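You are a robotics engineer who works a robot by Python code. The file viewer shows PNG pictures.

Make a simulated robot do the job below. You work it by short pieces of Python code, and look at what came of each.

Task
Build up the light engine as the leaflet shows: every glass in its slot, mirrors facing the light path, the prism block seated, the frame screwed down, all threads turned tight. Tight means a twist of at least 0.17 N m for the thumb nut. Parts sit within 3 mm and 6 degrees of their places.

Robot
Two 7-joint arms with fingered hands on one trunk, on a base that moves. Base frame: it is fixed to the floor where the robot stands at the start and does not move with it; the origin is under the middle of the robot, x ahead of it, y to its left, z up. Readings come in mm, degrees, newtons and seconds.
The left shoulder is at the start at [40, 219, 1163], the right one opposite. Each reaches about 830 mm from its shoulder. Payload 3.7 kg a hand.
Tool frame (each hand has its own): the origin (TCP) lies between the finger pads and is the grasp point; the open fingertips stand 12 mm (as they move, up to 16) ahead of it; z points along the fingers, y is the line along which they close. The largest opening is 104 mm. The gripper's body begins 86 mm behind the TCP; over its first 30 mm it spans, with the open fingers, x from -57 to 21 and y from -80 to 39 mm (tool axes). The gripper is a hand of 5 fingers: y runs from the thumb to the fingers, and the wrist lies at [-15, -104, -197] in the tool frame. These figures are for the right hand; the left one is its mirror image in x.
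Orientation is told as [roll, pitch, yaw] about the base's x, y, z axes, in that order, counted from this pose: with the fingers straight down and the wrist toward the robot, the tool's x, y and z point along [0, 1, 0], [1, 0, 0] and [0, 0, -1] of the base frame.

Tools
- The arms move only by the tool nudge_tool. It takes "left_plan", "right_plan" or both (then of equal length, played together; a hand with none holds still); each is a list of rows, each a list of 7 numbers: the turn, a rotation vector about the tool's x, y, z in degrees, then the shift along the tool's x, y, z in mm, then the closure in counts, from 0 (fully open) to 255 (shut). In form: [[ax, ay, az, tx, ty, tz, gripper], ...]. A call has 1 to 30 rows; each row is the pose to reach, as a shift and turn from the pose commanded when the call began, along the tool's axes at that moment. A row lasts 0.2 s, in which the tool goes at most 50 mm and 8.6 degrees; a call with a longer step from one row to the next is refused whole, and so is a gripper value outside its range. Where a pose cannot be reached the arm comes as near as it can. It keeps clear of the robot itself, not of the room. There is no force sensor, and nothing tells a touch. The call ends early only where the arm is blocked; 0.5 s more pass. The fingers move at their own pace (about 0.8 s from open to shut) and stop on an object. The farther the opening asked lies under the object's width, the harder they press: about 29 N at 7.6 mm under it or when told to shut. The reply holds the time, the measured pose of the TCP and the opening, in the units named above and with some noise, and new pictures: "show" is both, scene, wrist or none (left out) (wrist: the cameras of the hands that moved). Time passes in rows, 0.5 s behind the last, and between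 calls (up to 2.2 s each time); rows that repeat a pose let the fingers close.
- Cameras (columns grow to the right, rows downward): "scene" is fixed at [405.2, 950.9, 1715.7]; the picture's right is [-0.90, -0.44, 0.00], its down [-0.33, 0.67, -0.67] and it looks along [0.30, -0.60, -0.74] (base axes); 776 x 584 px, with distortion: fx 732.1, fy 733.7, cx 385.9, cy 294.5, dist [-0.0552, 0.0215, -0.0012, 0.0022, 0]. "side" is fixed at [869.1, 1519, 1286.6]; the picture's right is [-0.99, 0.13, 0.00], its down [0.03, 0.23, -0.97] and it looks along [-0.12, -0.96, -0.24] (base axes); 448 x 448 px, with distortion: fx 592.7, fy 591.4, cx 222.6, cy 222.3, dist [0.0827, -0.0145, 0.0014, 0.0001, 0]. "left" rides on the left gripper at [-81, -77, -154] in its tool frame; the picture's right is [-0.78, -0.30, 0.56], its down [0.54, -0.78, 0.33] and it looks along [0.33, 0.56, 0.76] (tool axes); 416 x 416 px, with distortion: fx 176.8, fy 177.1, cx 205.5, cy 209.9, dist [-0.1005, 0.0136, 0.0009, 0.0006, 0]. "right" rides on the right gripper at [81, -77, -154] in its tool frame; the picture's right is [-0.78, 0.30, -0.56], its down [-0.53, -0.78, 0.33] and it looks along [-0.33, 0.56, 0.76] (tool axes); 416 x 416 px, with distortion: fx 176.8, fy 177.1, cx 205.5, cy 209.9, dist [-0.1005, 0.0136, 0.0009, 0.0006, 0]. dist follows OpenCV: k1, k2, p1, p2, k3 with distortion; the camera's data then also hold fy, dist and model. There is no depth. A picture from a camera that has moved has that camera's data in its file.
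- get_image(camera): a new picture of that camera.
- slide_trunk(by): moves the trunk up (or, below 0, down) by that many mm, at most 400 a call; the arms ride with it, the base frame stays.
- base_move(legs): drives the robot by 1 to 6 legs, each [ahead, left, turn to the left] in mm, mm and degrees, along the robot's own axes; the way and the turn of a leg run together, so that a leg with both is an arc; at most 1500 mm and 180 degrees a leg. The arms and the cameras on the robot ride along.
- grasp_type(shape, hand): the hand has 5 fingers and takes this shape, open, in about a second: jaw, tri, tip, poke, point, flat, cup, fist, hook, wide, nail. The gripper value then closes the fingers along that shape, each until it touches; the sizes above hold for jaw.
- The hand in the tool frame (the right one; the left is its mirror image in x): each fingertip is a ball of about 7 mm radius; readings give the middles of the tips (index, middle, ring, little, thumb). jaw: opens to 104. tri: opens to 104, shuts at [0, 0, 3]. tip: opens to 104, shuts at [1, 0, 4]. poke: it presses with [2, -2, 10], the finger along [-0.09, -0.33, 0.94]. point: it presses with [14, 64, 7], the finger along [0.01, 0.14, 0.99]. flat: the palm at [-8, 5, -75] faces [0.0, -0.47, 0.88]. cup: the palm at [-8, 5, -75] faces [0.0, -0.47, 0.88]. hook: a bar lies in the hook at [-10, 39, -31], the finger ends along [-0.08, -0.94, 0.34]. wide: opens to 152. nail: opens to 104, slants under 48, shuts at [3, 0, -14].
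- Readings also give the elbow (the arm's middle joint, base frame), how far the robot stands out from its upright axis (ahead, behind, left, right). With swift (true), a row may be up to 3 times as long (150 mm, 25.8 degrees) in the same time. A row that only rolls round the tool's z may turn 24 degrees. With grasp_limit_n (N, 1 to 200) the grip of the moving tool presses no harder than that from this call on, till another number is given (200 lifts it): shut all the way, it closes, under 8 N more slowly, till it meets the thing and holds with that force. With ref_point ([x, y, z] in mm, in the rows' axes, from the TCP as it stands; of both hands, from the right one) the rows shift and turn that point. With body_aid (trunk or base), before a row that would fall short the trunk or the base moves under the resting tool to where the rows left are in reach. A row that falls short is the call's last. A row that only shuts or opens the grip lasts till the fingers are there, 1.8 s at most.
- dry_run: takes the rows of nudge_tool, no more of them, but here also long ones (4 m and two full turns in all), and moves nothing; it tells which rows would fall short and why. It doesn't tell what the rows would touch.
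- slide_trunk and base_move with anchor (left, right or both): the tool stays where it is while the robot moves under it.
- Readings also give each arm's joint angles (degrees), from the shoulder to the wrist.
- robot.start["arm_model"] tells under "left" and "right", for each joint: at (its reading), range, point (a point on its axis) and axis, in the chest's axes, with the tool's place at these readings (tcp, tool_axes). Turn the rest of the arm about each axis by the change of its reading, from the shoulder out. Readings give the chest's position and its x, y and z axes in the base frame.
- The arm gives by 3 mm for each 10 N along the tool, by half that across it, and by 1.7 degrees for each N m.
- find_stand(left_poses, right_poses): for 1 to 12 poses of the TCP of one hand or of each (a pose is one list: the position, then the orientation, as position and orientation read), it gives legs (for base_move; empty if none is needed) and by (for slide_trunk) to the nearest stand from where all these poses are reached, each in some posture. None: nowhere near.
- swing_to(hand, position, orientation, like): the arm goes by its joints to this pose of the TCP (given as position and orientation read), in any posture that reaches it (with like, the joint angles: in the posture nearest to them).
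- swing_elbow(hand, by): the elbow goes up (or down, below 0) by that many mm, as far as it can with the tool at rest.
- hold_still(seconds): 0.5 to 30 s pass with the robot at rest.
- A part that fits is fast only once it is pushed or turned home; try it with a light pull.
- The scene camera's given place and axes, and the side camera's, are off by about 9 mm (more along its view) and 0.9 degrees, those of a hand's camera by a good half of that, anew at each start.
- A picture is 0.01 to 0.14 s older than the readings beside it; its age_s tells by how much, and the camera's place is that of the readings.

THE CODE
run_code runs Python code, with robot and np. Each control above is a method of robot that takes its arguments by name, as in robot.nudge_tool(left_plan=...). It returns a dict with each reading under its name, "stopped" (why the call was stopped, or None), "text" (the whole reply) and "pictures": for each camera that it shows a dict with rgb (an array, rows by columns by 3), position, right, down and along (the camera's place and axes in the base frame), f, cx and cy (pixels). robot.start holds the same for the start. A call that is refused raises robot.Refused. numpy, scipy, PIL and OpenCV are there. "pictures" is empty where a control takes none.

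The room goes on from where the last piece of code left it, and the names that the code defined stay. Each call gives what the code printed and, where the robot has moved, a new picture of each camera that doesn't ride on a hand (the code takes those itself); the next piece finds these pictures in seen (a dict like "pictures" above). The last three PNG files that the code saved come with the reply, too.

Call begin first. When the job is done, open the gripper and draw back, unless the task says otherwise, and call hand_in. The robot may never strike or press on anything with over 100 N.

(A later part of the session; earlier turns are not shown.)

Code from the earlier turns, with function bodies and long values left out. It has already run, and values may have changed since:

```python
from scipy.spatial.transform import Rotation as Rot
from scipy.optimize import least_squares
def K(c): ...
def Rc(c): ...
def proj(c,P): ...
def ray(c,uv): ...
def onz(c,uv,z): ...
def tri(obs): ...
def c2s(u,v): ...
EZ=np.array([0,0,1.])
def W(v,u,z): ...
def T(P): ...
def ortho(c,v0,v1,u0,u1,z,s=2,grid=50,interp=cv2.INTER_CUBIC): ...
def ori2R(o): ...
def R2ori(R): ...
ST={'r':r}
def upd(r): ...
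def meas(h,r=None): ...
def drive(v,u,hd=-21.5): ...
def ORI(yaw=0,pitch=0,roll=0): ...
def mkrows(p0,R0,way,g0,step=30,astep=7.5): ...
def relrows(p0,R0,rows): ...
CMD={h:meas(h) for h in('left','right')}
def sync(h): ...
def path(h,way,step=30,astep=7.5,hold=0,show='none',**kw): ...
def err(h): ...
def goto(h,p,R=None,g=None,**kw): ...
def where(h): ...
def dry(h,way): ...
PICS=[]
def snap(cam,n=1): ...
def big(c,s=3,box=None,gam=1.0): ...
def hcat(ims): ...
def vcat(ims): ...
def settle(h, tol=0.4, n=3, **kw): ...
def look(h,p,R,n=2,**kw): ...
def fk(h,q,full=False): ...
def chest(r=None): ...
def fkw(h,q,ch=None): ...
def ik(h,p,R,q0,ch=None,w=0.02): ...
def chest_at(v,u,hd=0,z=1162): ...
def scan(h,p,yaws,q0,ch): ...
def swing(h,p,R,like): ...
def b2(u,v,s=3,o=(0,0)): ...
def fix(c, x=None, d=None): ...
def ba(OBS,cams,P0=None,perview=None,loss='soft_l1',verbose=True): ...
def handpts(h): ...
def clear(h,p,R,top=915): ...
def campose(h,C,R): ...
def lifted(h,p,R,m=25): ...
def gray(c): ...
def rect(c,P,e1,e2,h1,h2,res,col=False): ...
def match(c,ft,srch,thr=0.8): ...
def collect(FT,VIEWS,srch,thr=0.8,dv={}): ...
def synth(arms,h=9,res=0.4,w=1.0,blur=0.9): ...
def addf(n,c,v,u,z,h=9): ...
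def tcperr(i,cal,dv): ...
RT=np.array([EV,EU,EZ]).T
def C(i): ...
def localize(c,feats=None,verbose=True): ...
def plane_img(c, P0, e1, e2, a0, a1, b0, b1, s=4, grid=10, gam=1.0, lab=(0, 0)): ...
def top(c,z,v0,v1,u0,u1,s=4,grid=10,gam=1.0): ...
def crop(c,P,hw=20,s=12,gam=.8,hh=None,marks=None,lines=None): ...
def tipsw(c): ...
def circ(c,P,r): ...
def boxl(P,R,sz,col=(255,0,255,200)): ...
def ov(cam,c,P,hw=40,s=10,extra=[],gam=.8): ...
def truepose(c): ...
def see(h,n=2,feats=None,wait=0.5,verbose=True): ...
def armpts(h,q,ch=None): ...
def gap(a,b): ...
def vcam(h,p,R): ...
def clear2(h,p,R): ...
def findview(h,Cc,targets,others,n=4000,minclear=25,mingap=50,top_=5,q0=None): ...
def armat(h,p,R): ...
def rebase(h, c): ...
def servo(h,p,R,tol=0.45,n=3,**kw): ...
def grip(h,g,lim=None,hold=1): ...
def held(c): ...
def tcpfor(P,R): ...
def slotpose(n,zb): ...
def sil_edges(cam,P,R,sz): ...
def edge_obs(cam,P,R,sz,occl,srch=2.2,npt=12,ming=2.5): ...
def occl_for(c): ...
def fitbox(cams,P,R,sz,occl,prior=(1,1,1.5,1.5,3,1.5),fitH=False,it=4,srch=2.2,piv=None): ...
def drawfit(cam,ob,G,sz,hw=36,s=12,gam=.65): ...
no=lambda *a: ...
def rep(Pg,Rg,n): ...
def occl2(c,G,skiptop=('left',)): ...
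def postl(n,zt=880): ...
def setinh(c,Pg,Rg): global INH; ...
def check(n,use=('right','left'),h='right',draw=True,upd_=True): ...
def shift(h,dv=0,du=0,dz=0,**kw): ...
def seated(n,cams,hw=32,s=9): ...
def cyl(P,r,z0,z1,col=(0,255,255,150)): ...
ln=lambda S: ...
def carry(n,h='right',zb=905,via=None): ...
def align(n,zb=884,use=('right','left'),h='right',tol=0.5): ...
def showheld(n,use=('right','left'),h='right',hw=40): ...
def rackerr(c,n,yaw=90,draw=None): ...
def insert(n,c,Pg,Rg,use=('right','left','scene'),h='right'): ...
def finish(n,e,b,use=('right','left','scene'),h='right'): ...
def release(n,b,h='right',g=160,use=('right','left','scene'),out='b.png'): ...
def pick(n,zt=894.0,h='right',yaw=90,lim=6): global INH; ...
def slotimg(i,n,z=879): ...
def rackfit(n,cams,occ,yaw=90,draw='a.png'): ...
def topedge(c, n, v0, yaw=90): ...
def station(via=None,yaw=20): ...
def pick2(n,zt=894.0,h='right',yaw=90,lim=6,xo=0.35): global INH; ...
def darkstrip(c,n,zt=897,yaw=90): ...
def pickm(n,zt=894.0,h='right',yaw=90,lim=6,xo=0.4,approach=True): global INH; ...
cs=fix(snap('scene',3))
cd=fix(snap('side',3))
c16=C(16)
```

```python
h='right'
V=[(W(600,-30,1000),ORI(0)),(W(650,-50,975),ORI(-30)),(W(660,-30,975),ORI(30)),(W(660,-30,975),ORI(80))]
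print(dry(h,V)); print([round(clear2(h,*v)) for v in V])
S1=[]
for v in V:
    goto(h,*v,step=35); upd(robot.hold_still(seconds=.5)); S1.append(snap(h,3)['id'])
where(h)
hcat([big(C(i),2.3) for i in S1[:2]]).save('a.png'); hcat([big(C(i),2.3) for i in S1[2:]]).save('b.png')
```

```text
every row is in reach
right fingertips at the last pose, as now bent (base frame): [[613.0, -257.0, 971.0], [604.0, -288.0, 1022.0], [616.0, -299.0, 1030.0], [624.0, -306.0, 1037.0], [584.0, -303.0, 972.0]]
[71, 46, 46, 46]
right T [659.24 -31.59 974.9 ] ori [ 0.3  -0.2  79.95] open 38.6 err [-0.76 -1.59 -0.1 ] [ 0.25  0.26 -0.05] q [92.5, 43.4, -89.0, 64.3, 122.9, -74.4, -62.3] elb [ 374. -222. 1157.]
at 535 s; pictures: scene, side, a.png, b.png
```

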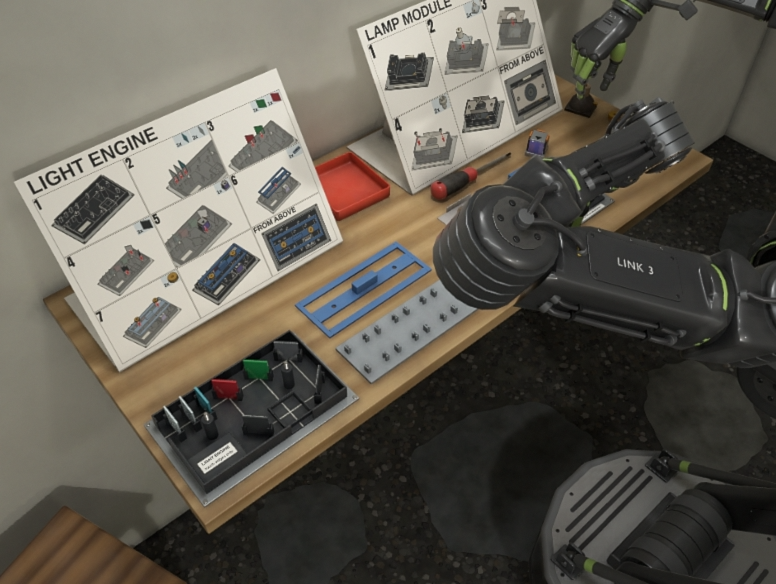

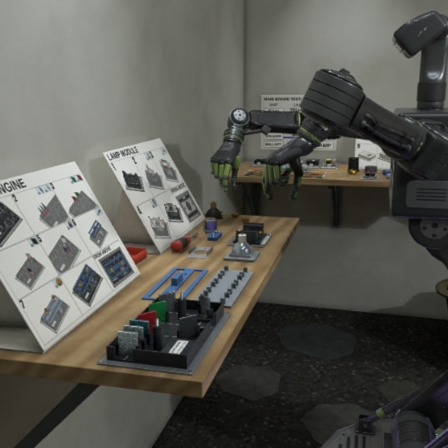

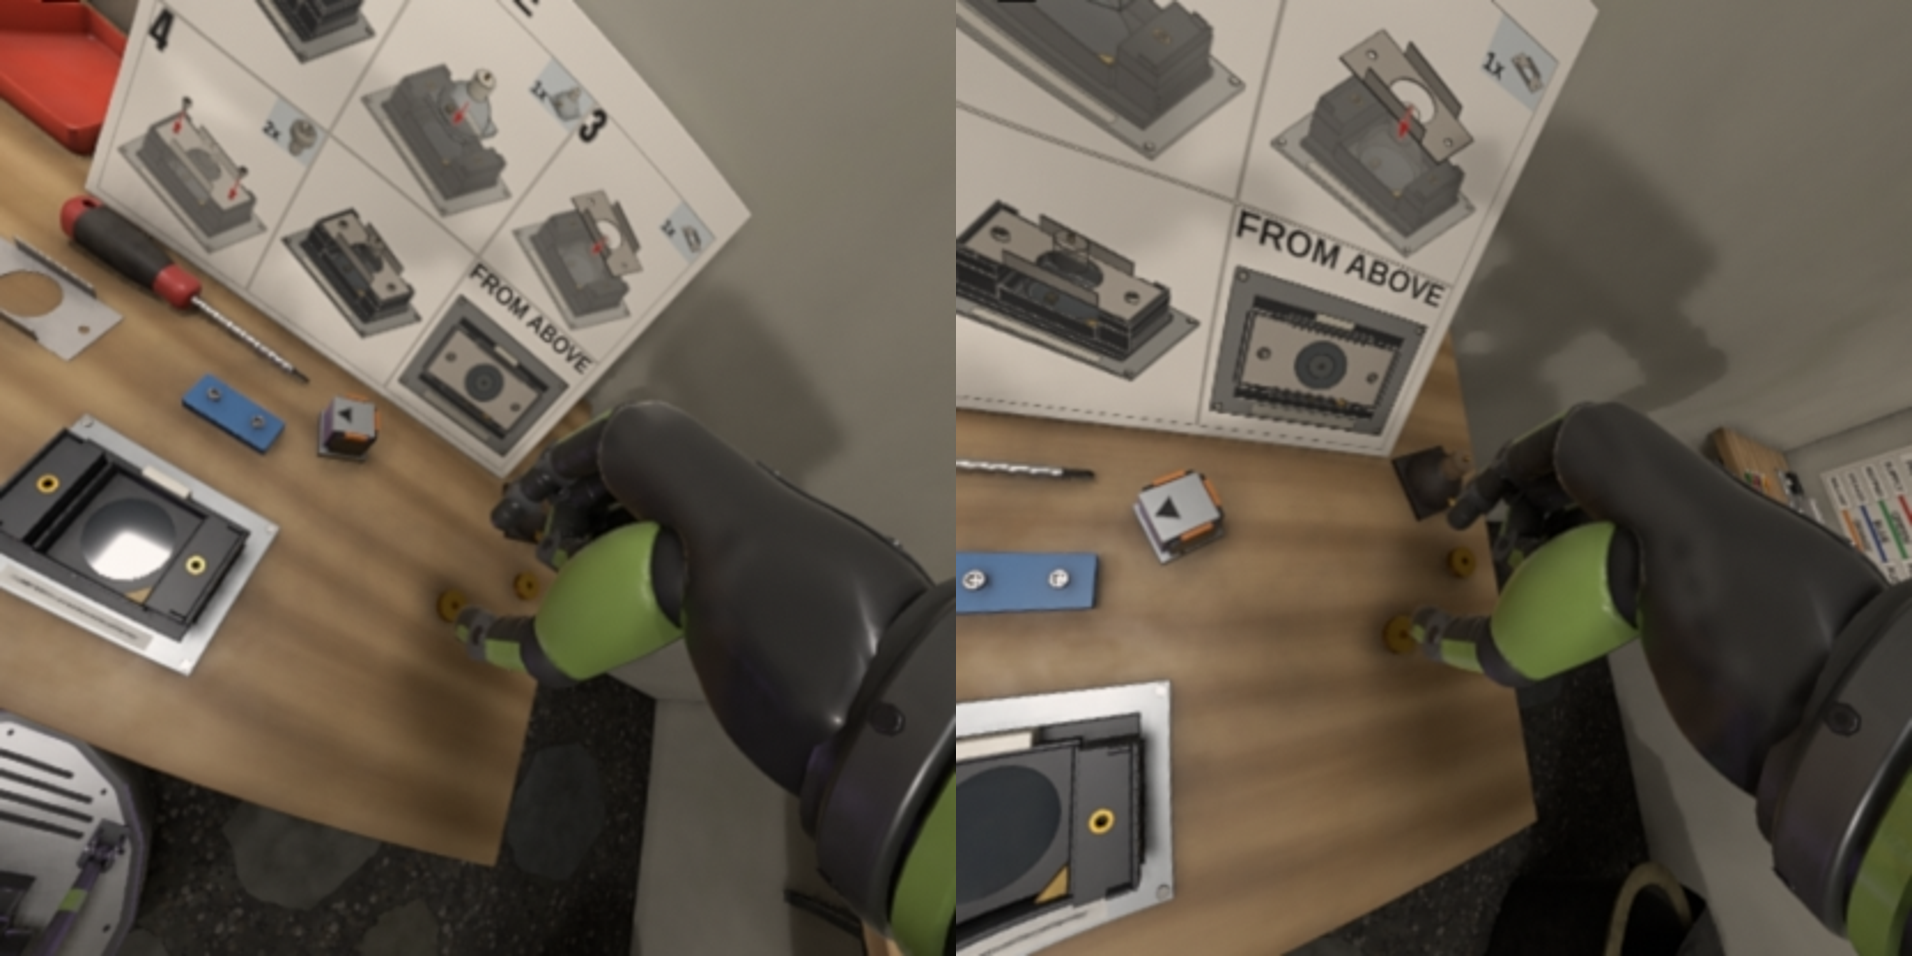

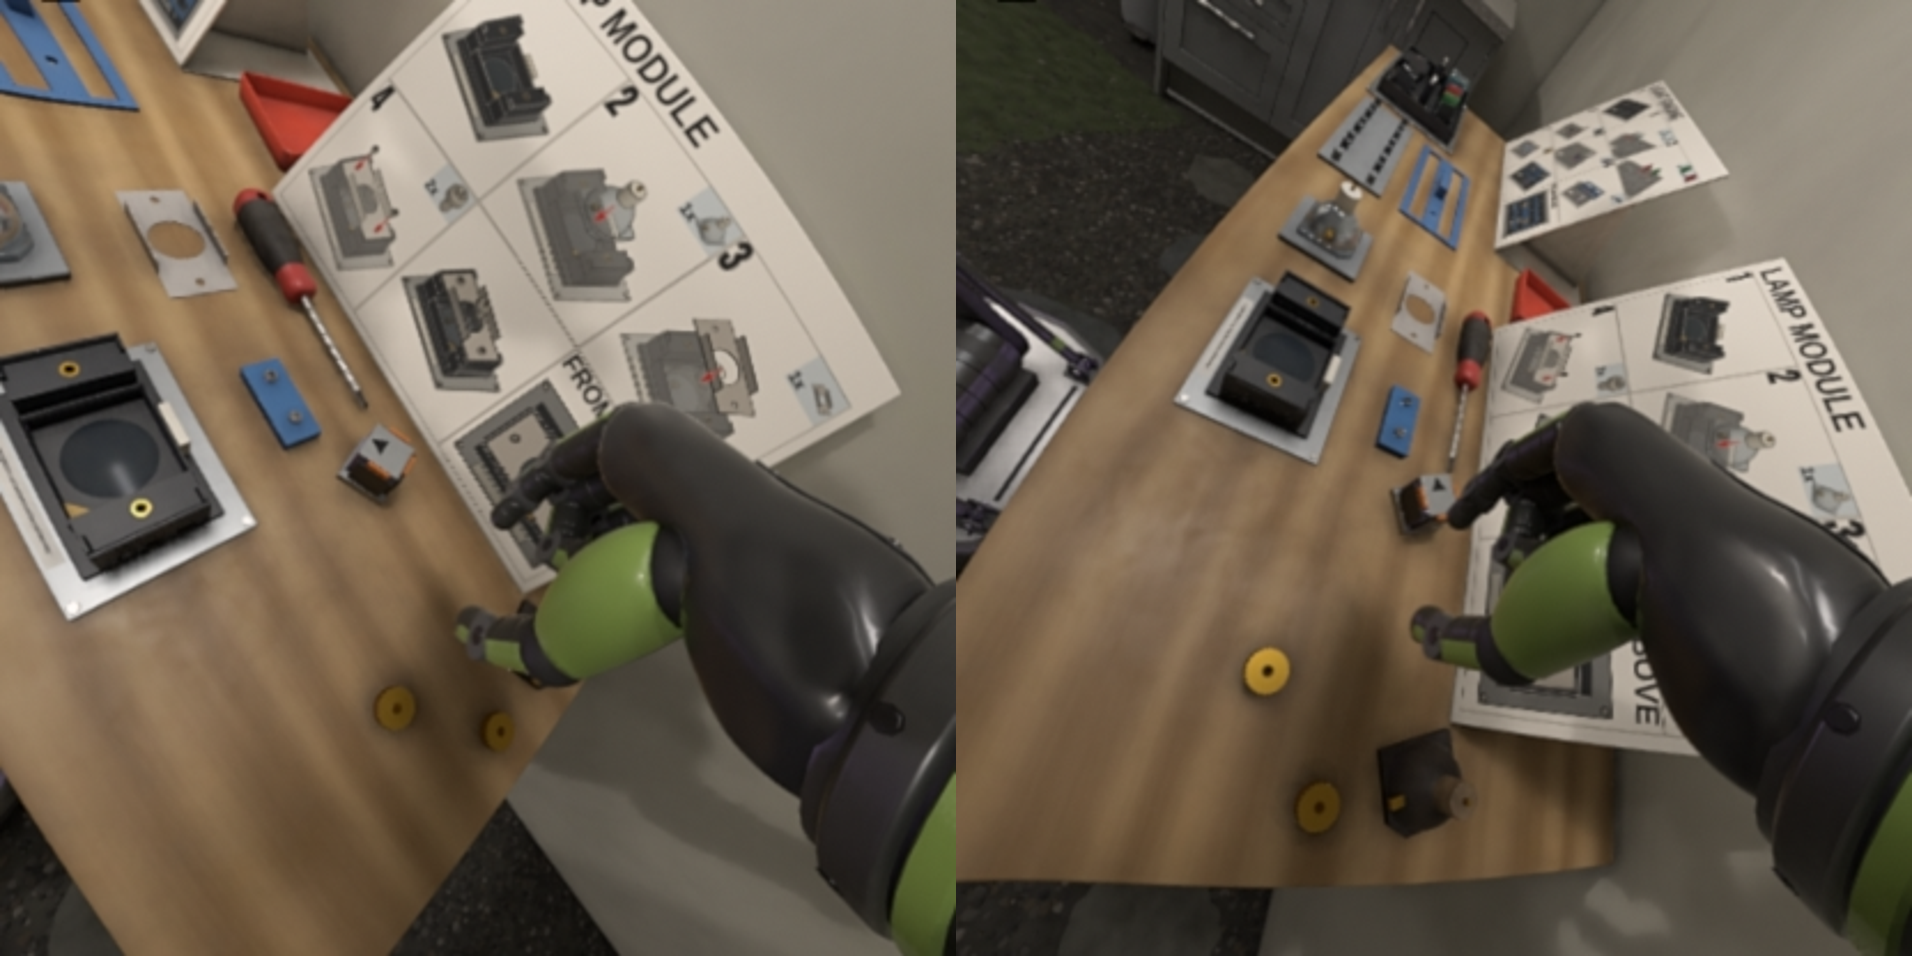

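```python
Pp=tri([(C(S1[0]),np.array([345,413])/2.3-.28),(C(S1[1]),np.array([1168-956,510])/2.3-.28),(C(S1[2]),np.array([380,444])/2.3-.28),(C(S1[3]),np.array([1438-956,485])/2.3-.28)]); print(T(Pp[0]),Pp[1])
vcat([hcat([crop(C(i),Pp[0]-12*EZ,30,14,.7) for i in S1[:2]]),hcat([crop(C(i),Pp[0]-12*EZ,30,14,.7) for i in S1[2:]])]).save('a.png')
```

```text
[698.97  60.08 887.27] [[0.1, 0.5], [-0.2, -0.5], [0.1, -0.0], [-0.1, -0.2]]
at 535 s; pictures: a.png
```

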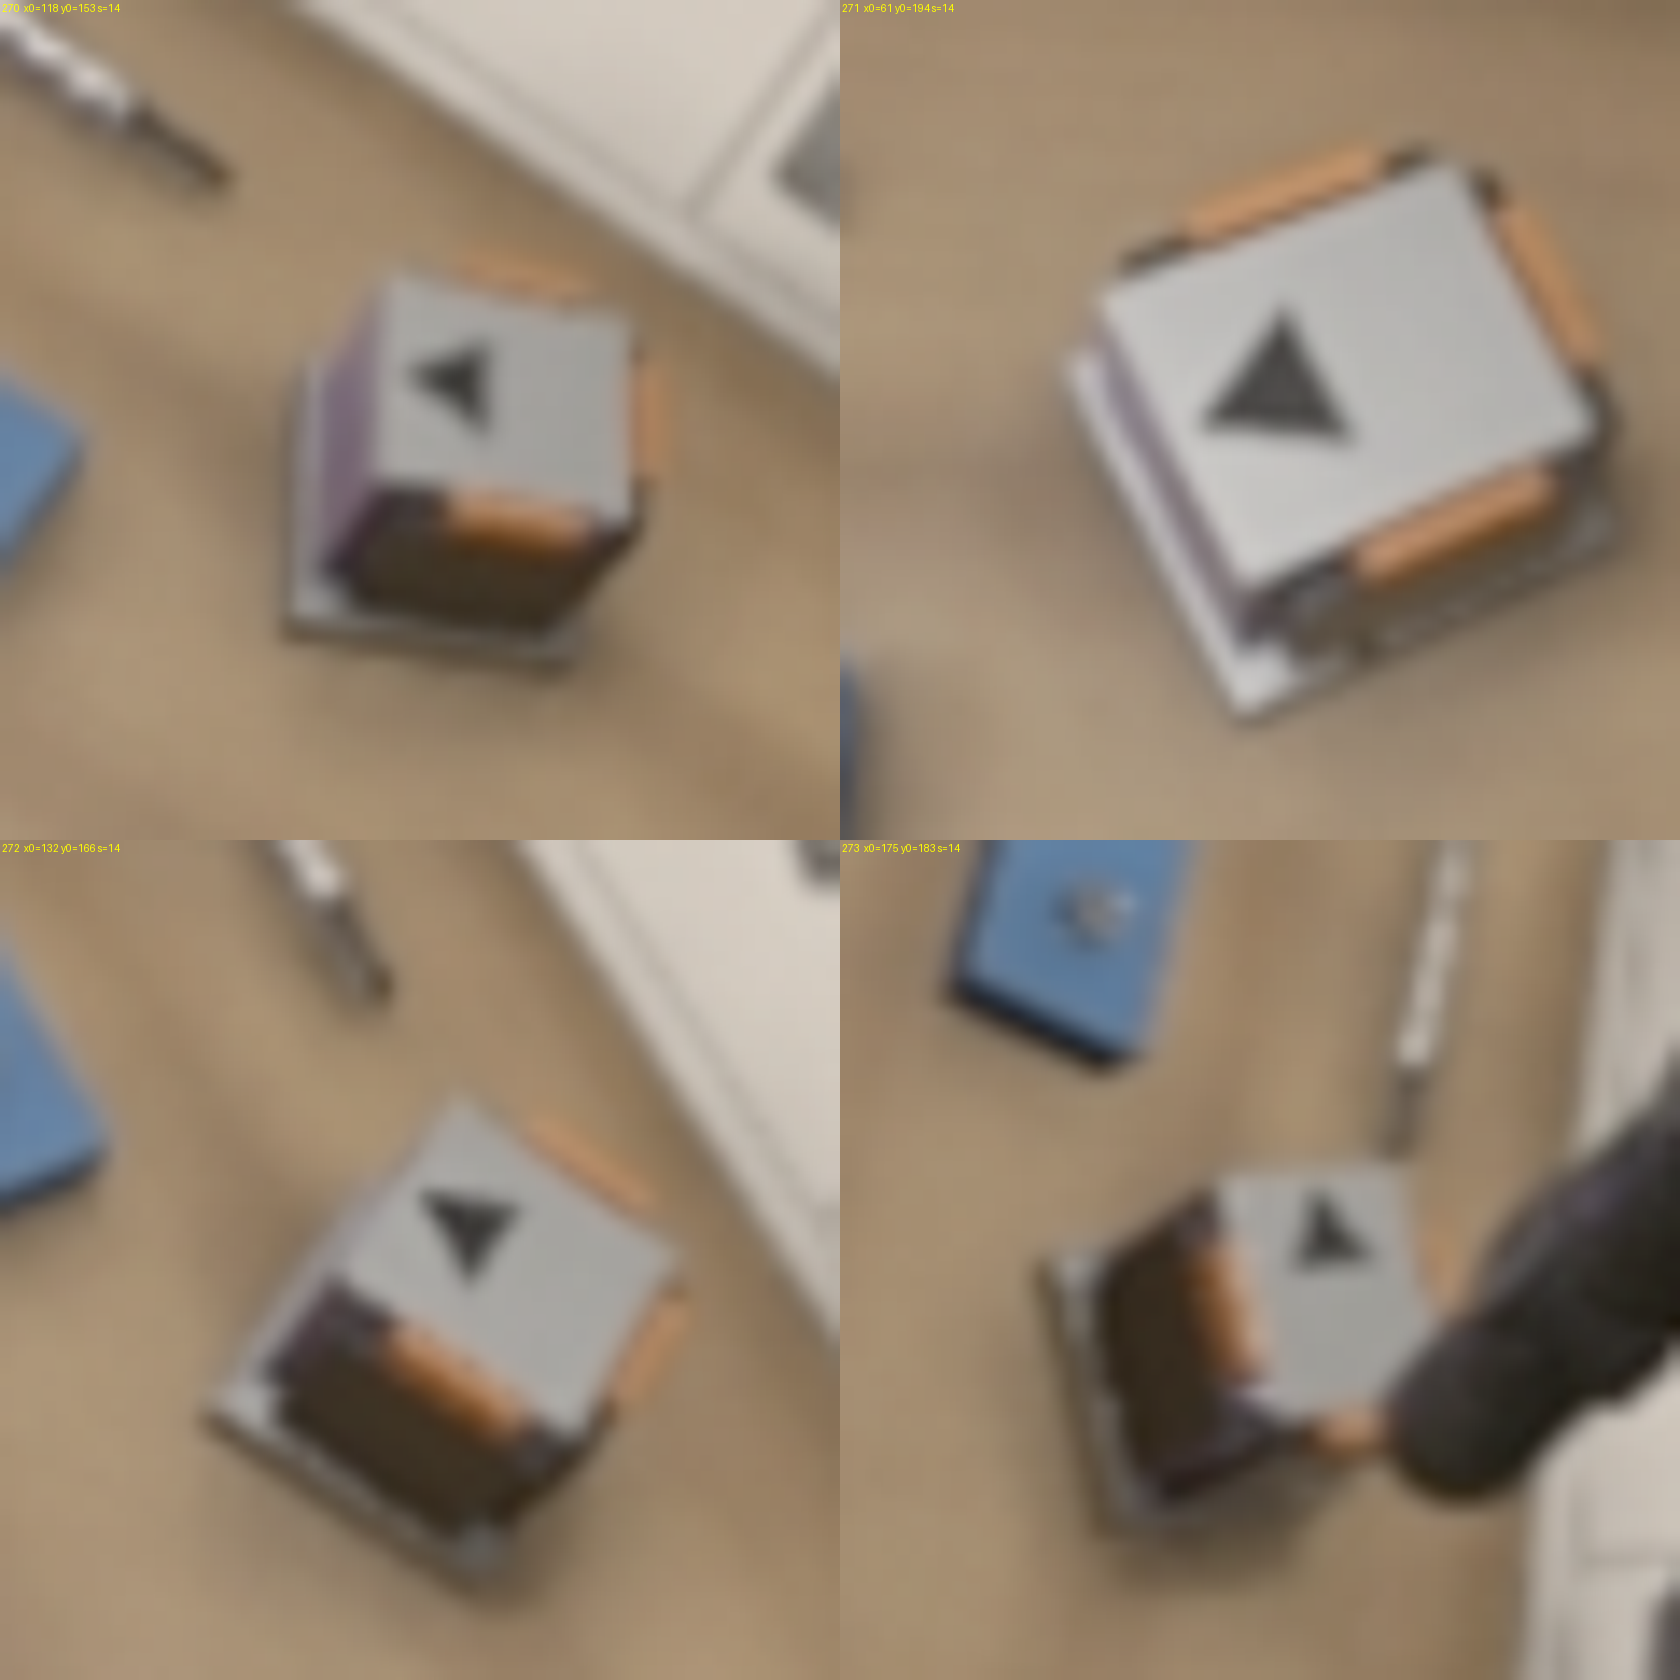

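```python
def px(x,y,x0,y0,s): return np.array([x0+x/s-.5,y0+y/s-.5])
OB={270:((118,153,0,0),{('t',1,1):(378,488),('t',1,-1):(392,268),('t',-1,-1):(632,320),('t',-1,1):(628,525),('b',1,1):(288,615),('b',-1,1):(575,655),('b',1,-1):(305,365)}),
271:((61,194,840,0),{('t',1,1):(1242,592),('t',1,-1):(1098,297),('t',-1,-1):(1452,162),('t',-1,1):(1597,428),('b',1,1):(1242,718),('b',-1,1):(1618,540),('b',1,-1):(1063,365)}),
272:((132,166,0,840),{('t',1,1):(335,1272),('t',1,-1):(458,1097),('t',-1,-1):(680,1252),('t',-1,1):(570,1435),('b',1,1):(208,1405),('b',-1,1):(485,1580)}),
273:((175,183,840,840),{('t',1,1):(1213,1178),('t',1,-1):(1398,1162),('t',-1,1):(1268,1420),('b',1,1):(1048,1258),('b',-1,1):(1115,1520)})}
def pm(x,k):
    v,u,a,at,ab,zt,zb=x[:7]; s,z=(at/2,zt) if k[0]=='t' else (ab/2,zb); a=np.radians(a)
    return W(v+s*(k[1]*np.cos(a)-k[2]*np.sin(a)),u+s*(k[1]*np.sin(a)+k[2]*np.cos(a)),z)
def f(x):
    r=[]
    for j,(i,((x0,y0,ox,oy),o)) in enumerate(OB.items()):
        d=x[7+6*j:13+6*j]; cc=fix(PICS[i],None,d); r+=list(d/np.array([.1]*3+[1]*3))
        for k,(a,b) in o.items(): r+=list((proj(cc,pm(x,k))[0]-px(a-ox,b-oy,x0,y0,14))/.4)
    return np.array(r)
s=least_squares(f,np.r_[700,55,120,32,40,887,855,np.zeros(24)]); print(s.x[:7],np.sqrt(np.diag(np.linalg.inv(s.jac.T@s.jac)))[:7],np.abs(s.fun).max())
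PRX=s.x[:7]
cams=[C(i) for i in S1]
n1=tri([(cams[0],np.array([453,605])/2.3-.28),(cams[2],np.array([397,708])/2.3-.28),(cams[3],np.array([1268-956,671])/2.3-.28)]); n2=tri([(cams[0],np.array([528,585])/2.3-.28),(cams[1],np.array([1463-956,561])/2.3-.28),(cams[2],np.array([500,732])/2.3-.28),(cams[3],np.array([1319-956,807])/2.3-.28)])
print(T(n1[0]),n1[1],T(n2[0]),n2[1])
print('leaflet bottom',T(onz(cams[0],[np.array([87,190])/2.3,np.array([500,478])/2.3],851)))
hcat([top(cams[1],852,620,780,-20,140,5),top(cams[3],862,570,770,-220,-60,4)]).save('a.png')
hcat([crop(cams[3],n1[0],16,15),crop(cams[2],n1[0],16,15),crop(cams[3],n2[0],16,15),crop(cams[2],n2[0],16,15)]).save('b.png')
```

```text
[702.04  53.6  117.85  30.16  37.29 886.02 854.11] [1.25 0.69 0.33 0.35 0.44 2.12 2.4 ] 3.6334471164349935
[623.07 -88.66 857.93] [[0.2, 0.1], [0.0, -0.7], [-0.5, 0.1]] [ 672.12 -154.35  858.42] [[0.2, 0.4], [0.1, -0.3], [0.1, -0.8], [-0.7, -0.2]]
leaflet bottom [[763.66 325.68 851.  ]
 [762.2  -95.82 851.  ]]
at 535 s; pictures: a.png, b.png
```

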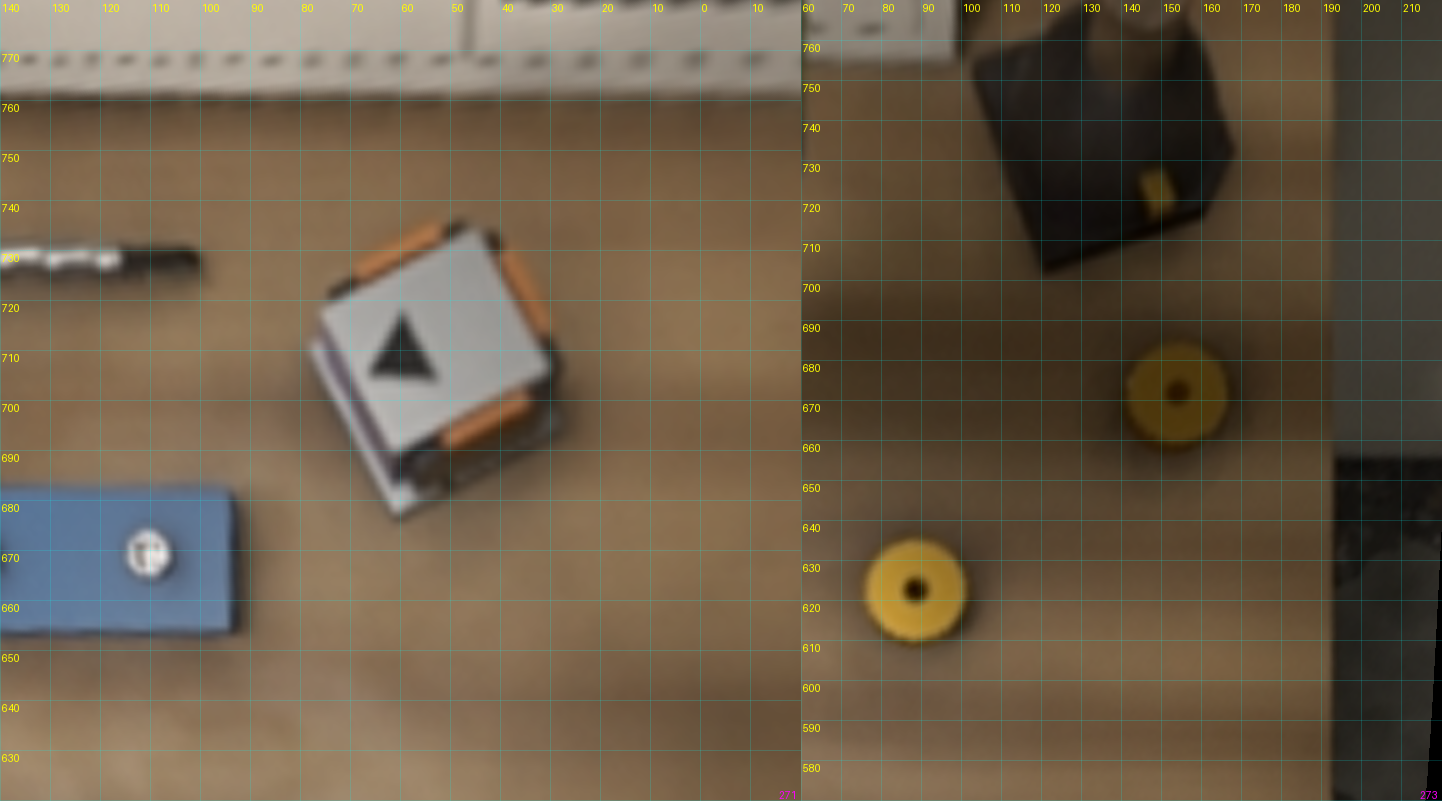

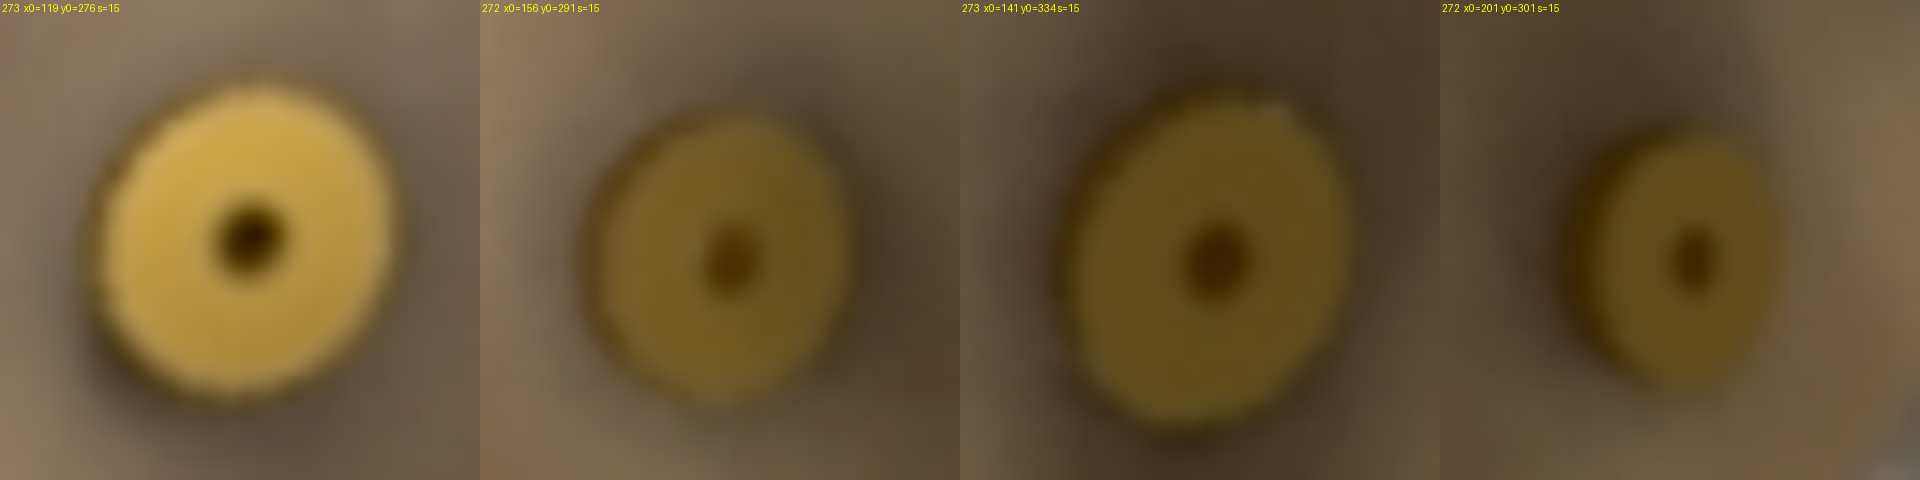

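```python
def RZ(a): return RT@Rot.from_euler('z',a,degrees=True).as_matrix()
def prl(P,R,col=(255,0,255,150)):
    # P: middle of the base's underside, R: x along the arrow, z up
    return boxl(P+R@[0,0,1.75],R,(37.5,37.5,3.5),(0,255,255,150))+boxl(P+R@[0,0,19.5],R,(30,30,32),col)
PR=(W(702,53.6,851),RZ(117.85))
goto(h,W(702,53.6,965),ORI(27.85),g=127,step=30); goto(h,W(702,53.6,912),step=15)
upd(robot.hold_still(seconds=.5)); c=snap(h,3); where(h); c=C(c['id'])
cs=fix(snap('scene',3)); cd=fix(snap('side',3))
hcat([ov(c,c,PR[0]+25*EZ,50,9,prl(*PR)),crop(cs,PR[0]+30*EZ,40,11.25,lines=prl(*PR))]).save('a.png')
```

```text
right T [702.06  53.59 911.  ] ori [-0.1  -0.2  27.95] open 51.2 err [ 0.06 -0.01 -1.  ] [ 0.01 -0.22  0.1 ] q [99.1, 36.0, -111.6, 82.2, 84.6, -39.8, 24.5] elb [ 397. -190. 1182.]
at 539 s; pictures: scene, side, a.png
```

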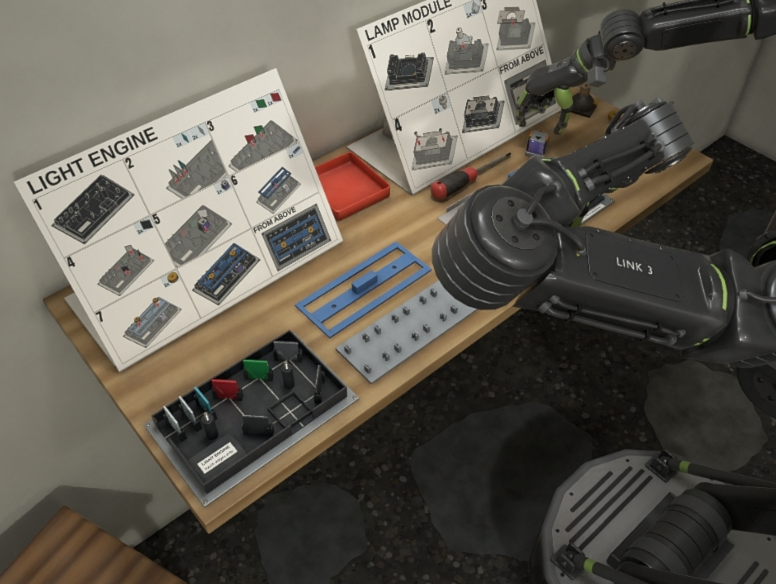

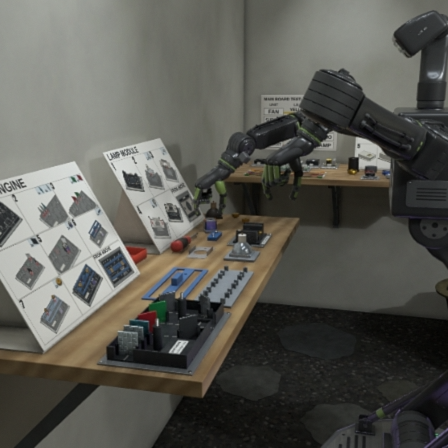

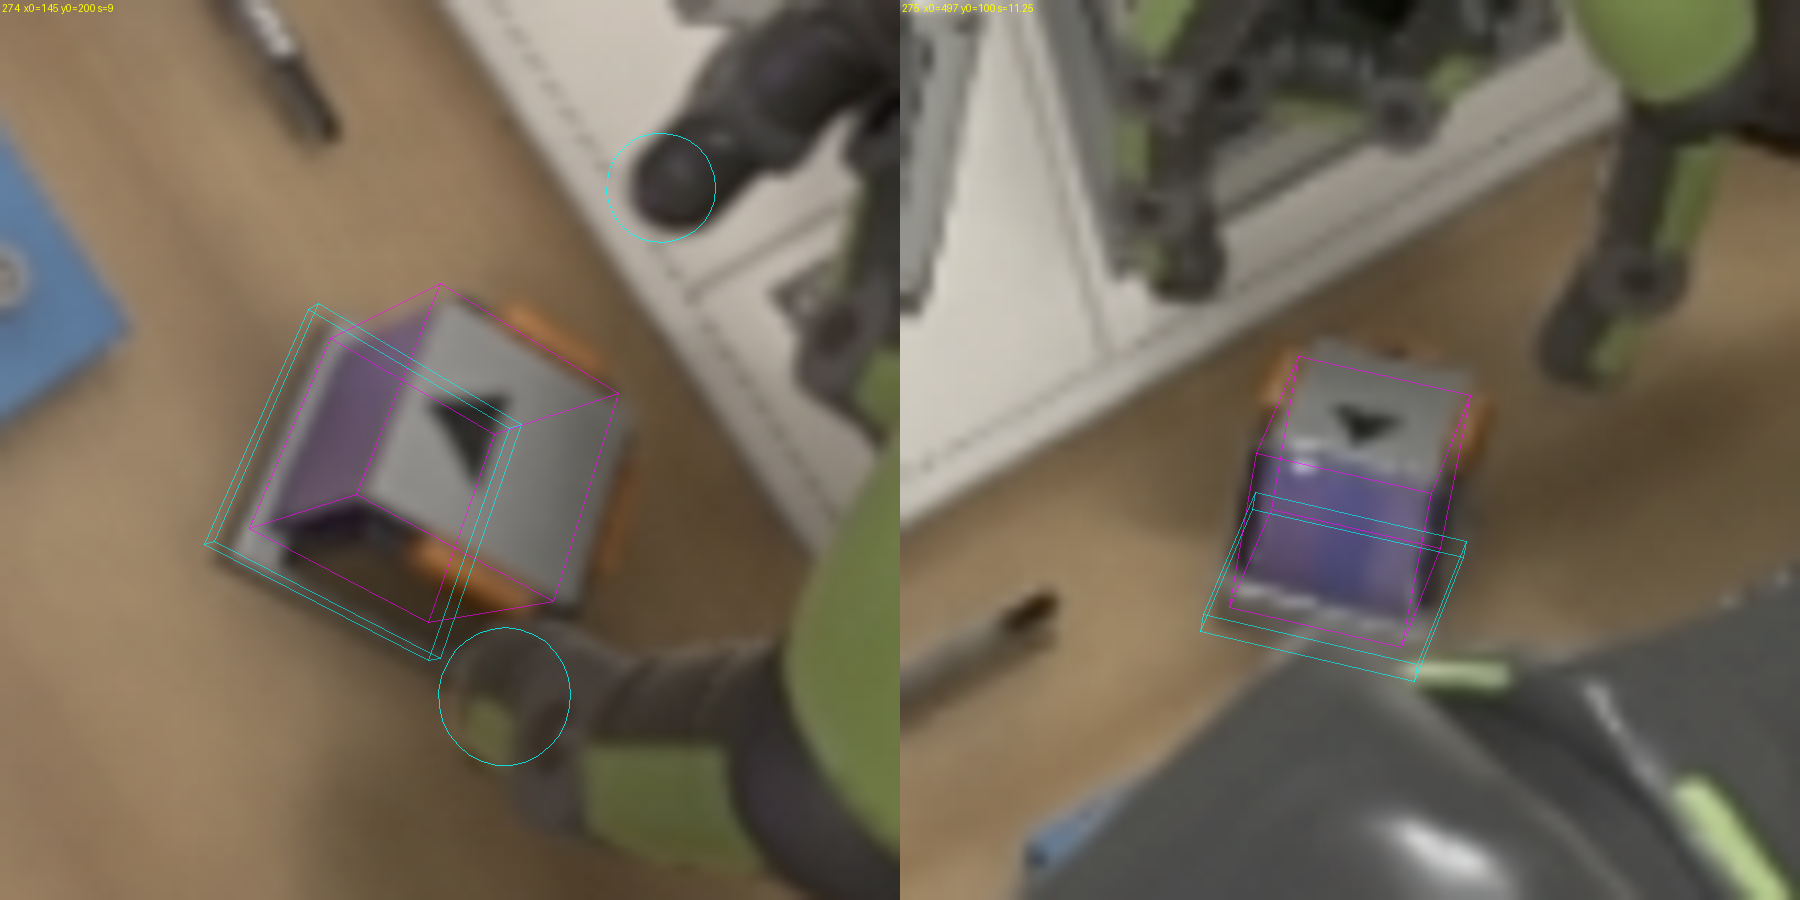

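```python
OB={i:(a+(14,),o) if len(a)==4 else (a,o) for i,(a,o) in OB.items()}
OB[274]=((145,200,0,0,9),{('t',1,1):(372,503),('t',1,-1):(452,298),('t',-1,-1):(636,408),('t',-1,1):(572,608),('b',1,1):(232,556),('b',1,-1):(325,322)})
OB[275]=((497,100,900,0,11.25),{('t',1,1):(1440,478),('t',1,-1):(1272,440),('t',-1,-1):(1315,338),('t',-1,1):(1475,378)})
def f(x):
    r=[]
    for j,(i,((x0,y0,ox,oy,sc),o)) in enumerate(OB.items()):
        d=x[7+6*j:13+6*j]; cc=fix(PICS[i],None,d); r+=list(d/np.array([.1]*3+[1]*3))
        for k,(a,b) in o.items(): r+=list((proj(cc,pm(x,k))[0]-px(a-ox,b-oy,x0,y0,sc))/.4)
    return np.array(r)
s=least_squares(f,np.r_[700,55,120,32,40,887,855,np.zeros(6*len(OB))],loss='soft_l1'); print(s.x[:7],np.sqrt(np.diag(np.linalg.inv(s.jac.T@s.jac)))[:7],np.abs(s.fun).max())
print(s.x[7:].reshape(-1,6))
c2=fix(PICS[274],None,s.x[7+24:7+30]); p,R=PICS[274]['tcp']; a=fix(PICS[274]); Rr=Rc(c2).T@Rc(a); pt=c2['position']+Rr@(p-a['position']); print('tcp',T(pt),T(p),T(CMD[h][0]))
```

```text
[700.8   52.74 118.11  29.66  36.68 888.69 856.5 ] [1.05 0.62 0.41 0.33 0.48 1.72 2.03] 4.492624858135521
[[-0.02  0.   -0.01  0.27  0.3  -0.02]
 [-0.01  0.01 -0.    0.85 -0.01  0.35]
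 [ 0.01  0.02  0.01  0.57  0.03  0.34]
 [ 0.03  0.01  0.    0.08 -0.55  0.27]
 [ 0.03 -0.02  0.03 -0.92 -0.51 -0.14]
 [-0.04 -0.    0.01 -0.    0.12  0.01]]
tcp [701.62  54.65 910.73] [702.06  53.59 911.  ] [702.   53.6 912. ]
at 539 s; pictures: none, as the robot has not moved
```

```python
shift(h,-0.8,-1.9,0); goto(h,CMD[h][0]+W(0,0,-28),ORI(28.1),step=6)
upd(robot.hold_still(seconds=.5)); c=snap(h,3); where(h); c=C(c['id'])
PR=(W(700.8,52.7,852.5),RZ(118.1))
def prl(P,R,col=(255,0,255,150)):
    return boxl(P+R@[0,0,2],R,(37,37,4),(0,255,255,150))+boxl(P+R@[0,0,20],R,(30,30,32),col)
cs=fix(snap('scene',3)); cd=fix(snap('side',3))
hcat([ov(c,c,PR[0]+25*EZ,50,9,prl(*PR)),ov(cs,c,PR[0]+30*EZ,40,11.25,prl(*PR))]).save('a.png')
```

```text
right T [702.32  51.65 884.7 ] ori [-0.2  -0.2  27.95] open 51.2 err [ 1.12 -0.05  0.7 ] [-0.08 -0.27 -0.15] q [96.1, 35.8, -112.0, 81.4, 82.0, -37.4, 25.4] elb [ 396. -193. 1168.]
at 541 s; pictures: scene, side, a.png
```

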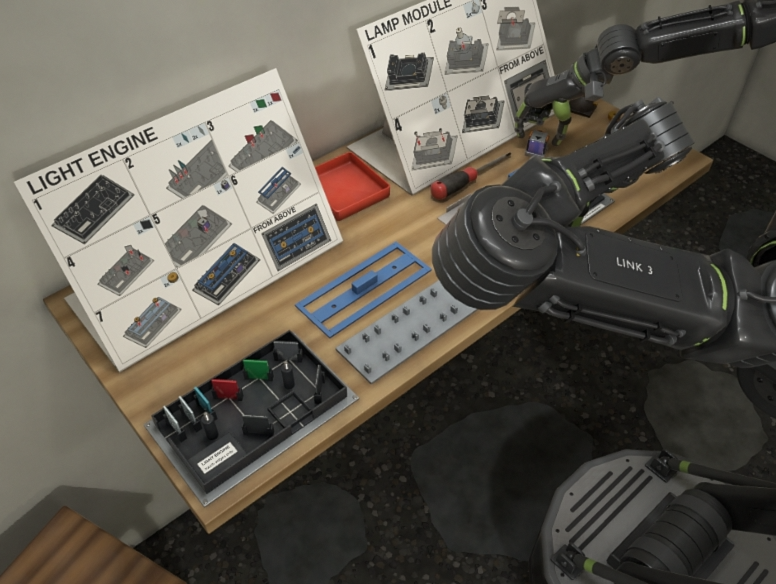

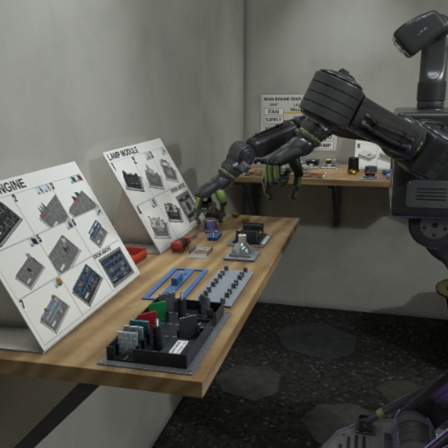

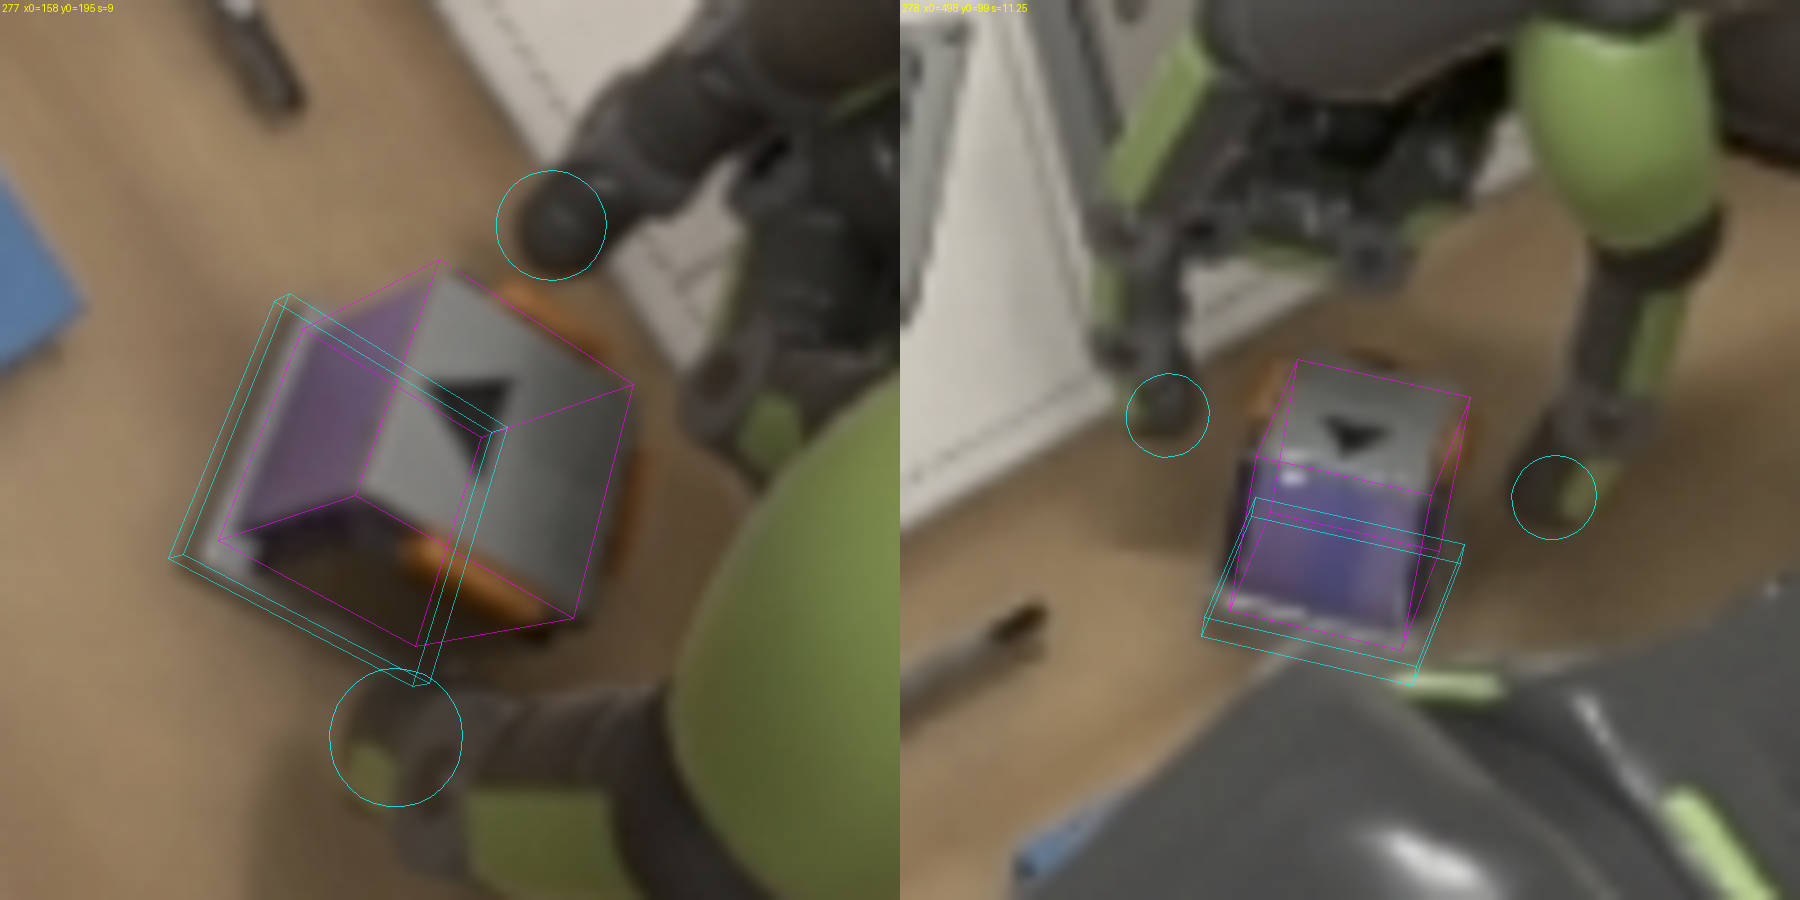

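```python
shift(h,-0.3,-0.8,-2.5)
grip(h,255,8,2)
upd(robot.hold_still(seconds=.5)); c0=C(snap(h,3)['id'])
shift(h,0,0,12,step=3)
upd(robot.hold_still(seconds=.5)); c=C(snap(h,3)['id']); where(h); print(c['tips'])
cs=fix(snap('scene',3))
hcat([ov(c0,c0,c0['tcp'][0]-10*EZ,42,8),ov(c,c,c['tcp'][0]-10*EZ,42,8),ov(cs,c,PR[0]+30*EZ,30,11.2)]).save('a.png')
```

```text
grip 255 31.4 [0.0, 21.4, 2.9] [0.1, -24.6, 3.2]
right T [701.08  51.24 893.6 ] ori [ 0.   -0.2  27.95] open 30.5 err [0.18 0.34 0.1 ] [ 0.09 -0.18 -0.15] q [96.9, 36.3, -111.4, 82.1, 82.4, -38.5, 25.2] elb [ 399. -191. 1172.]
[[0.0, 21.4, 2.9], [-9.6, -2.0, -58.9], [-25.5, -4.6, -66.2], [-37.1, -5.1, -71.1], [0.1, -24.6, 3.2]]
at 546 s; pictures: scene, side
```

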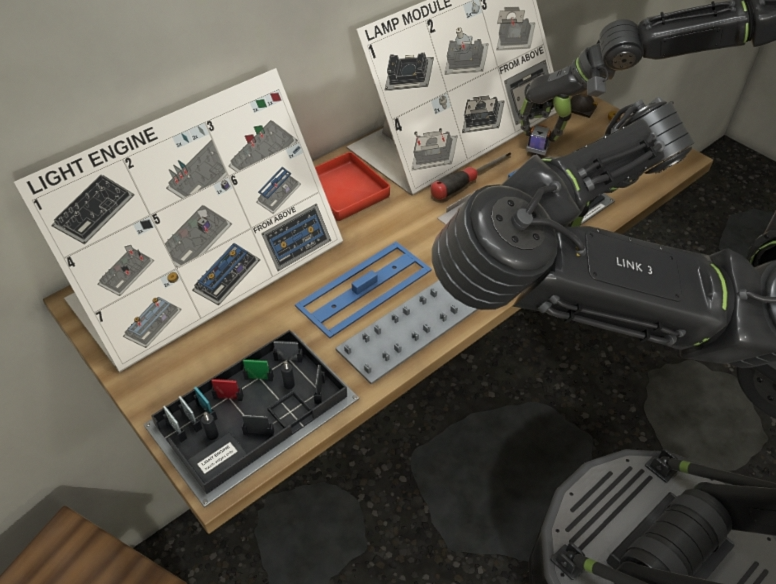

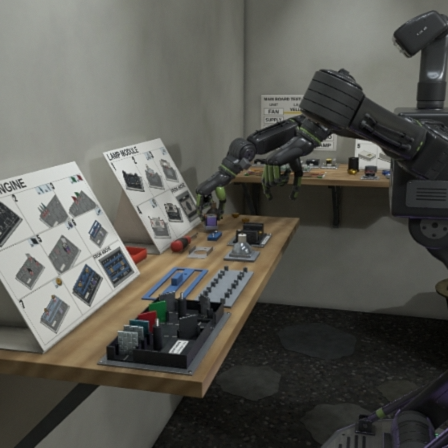

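```python
hcat([ov(c0,c0,c0['tcp'][0]-10*EZ,42,11),ov(c,c,c['tcp'][0]-10*EZ,42,11)]).save('a.png'); ov(cs,c,PR[0]+30*EZ,30,11.2).save('b.png')
```

```text
at 546 s; pictures: a.png, b.png
```

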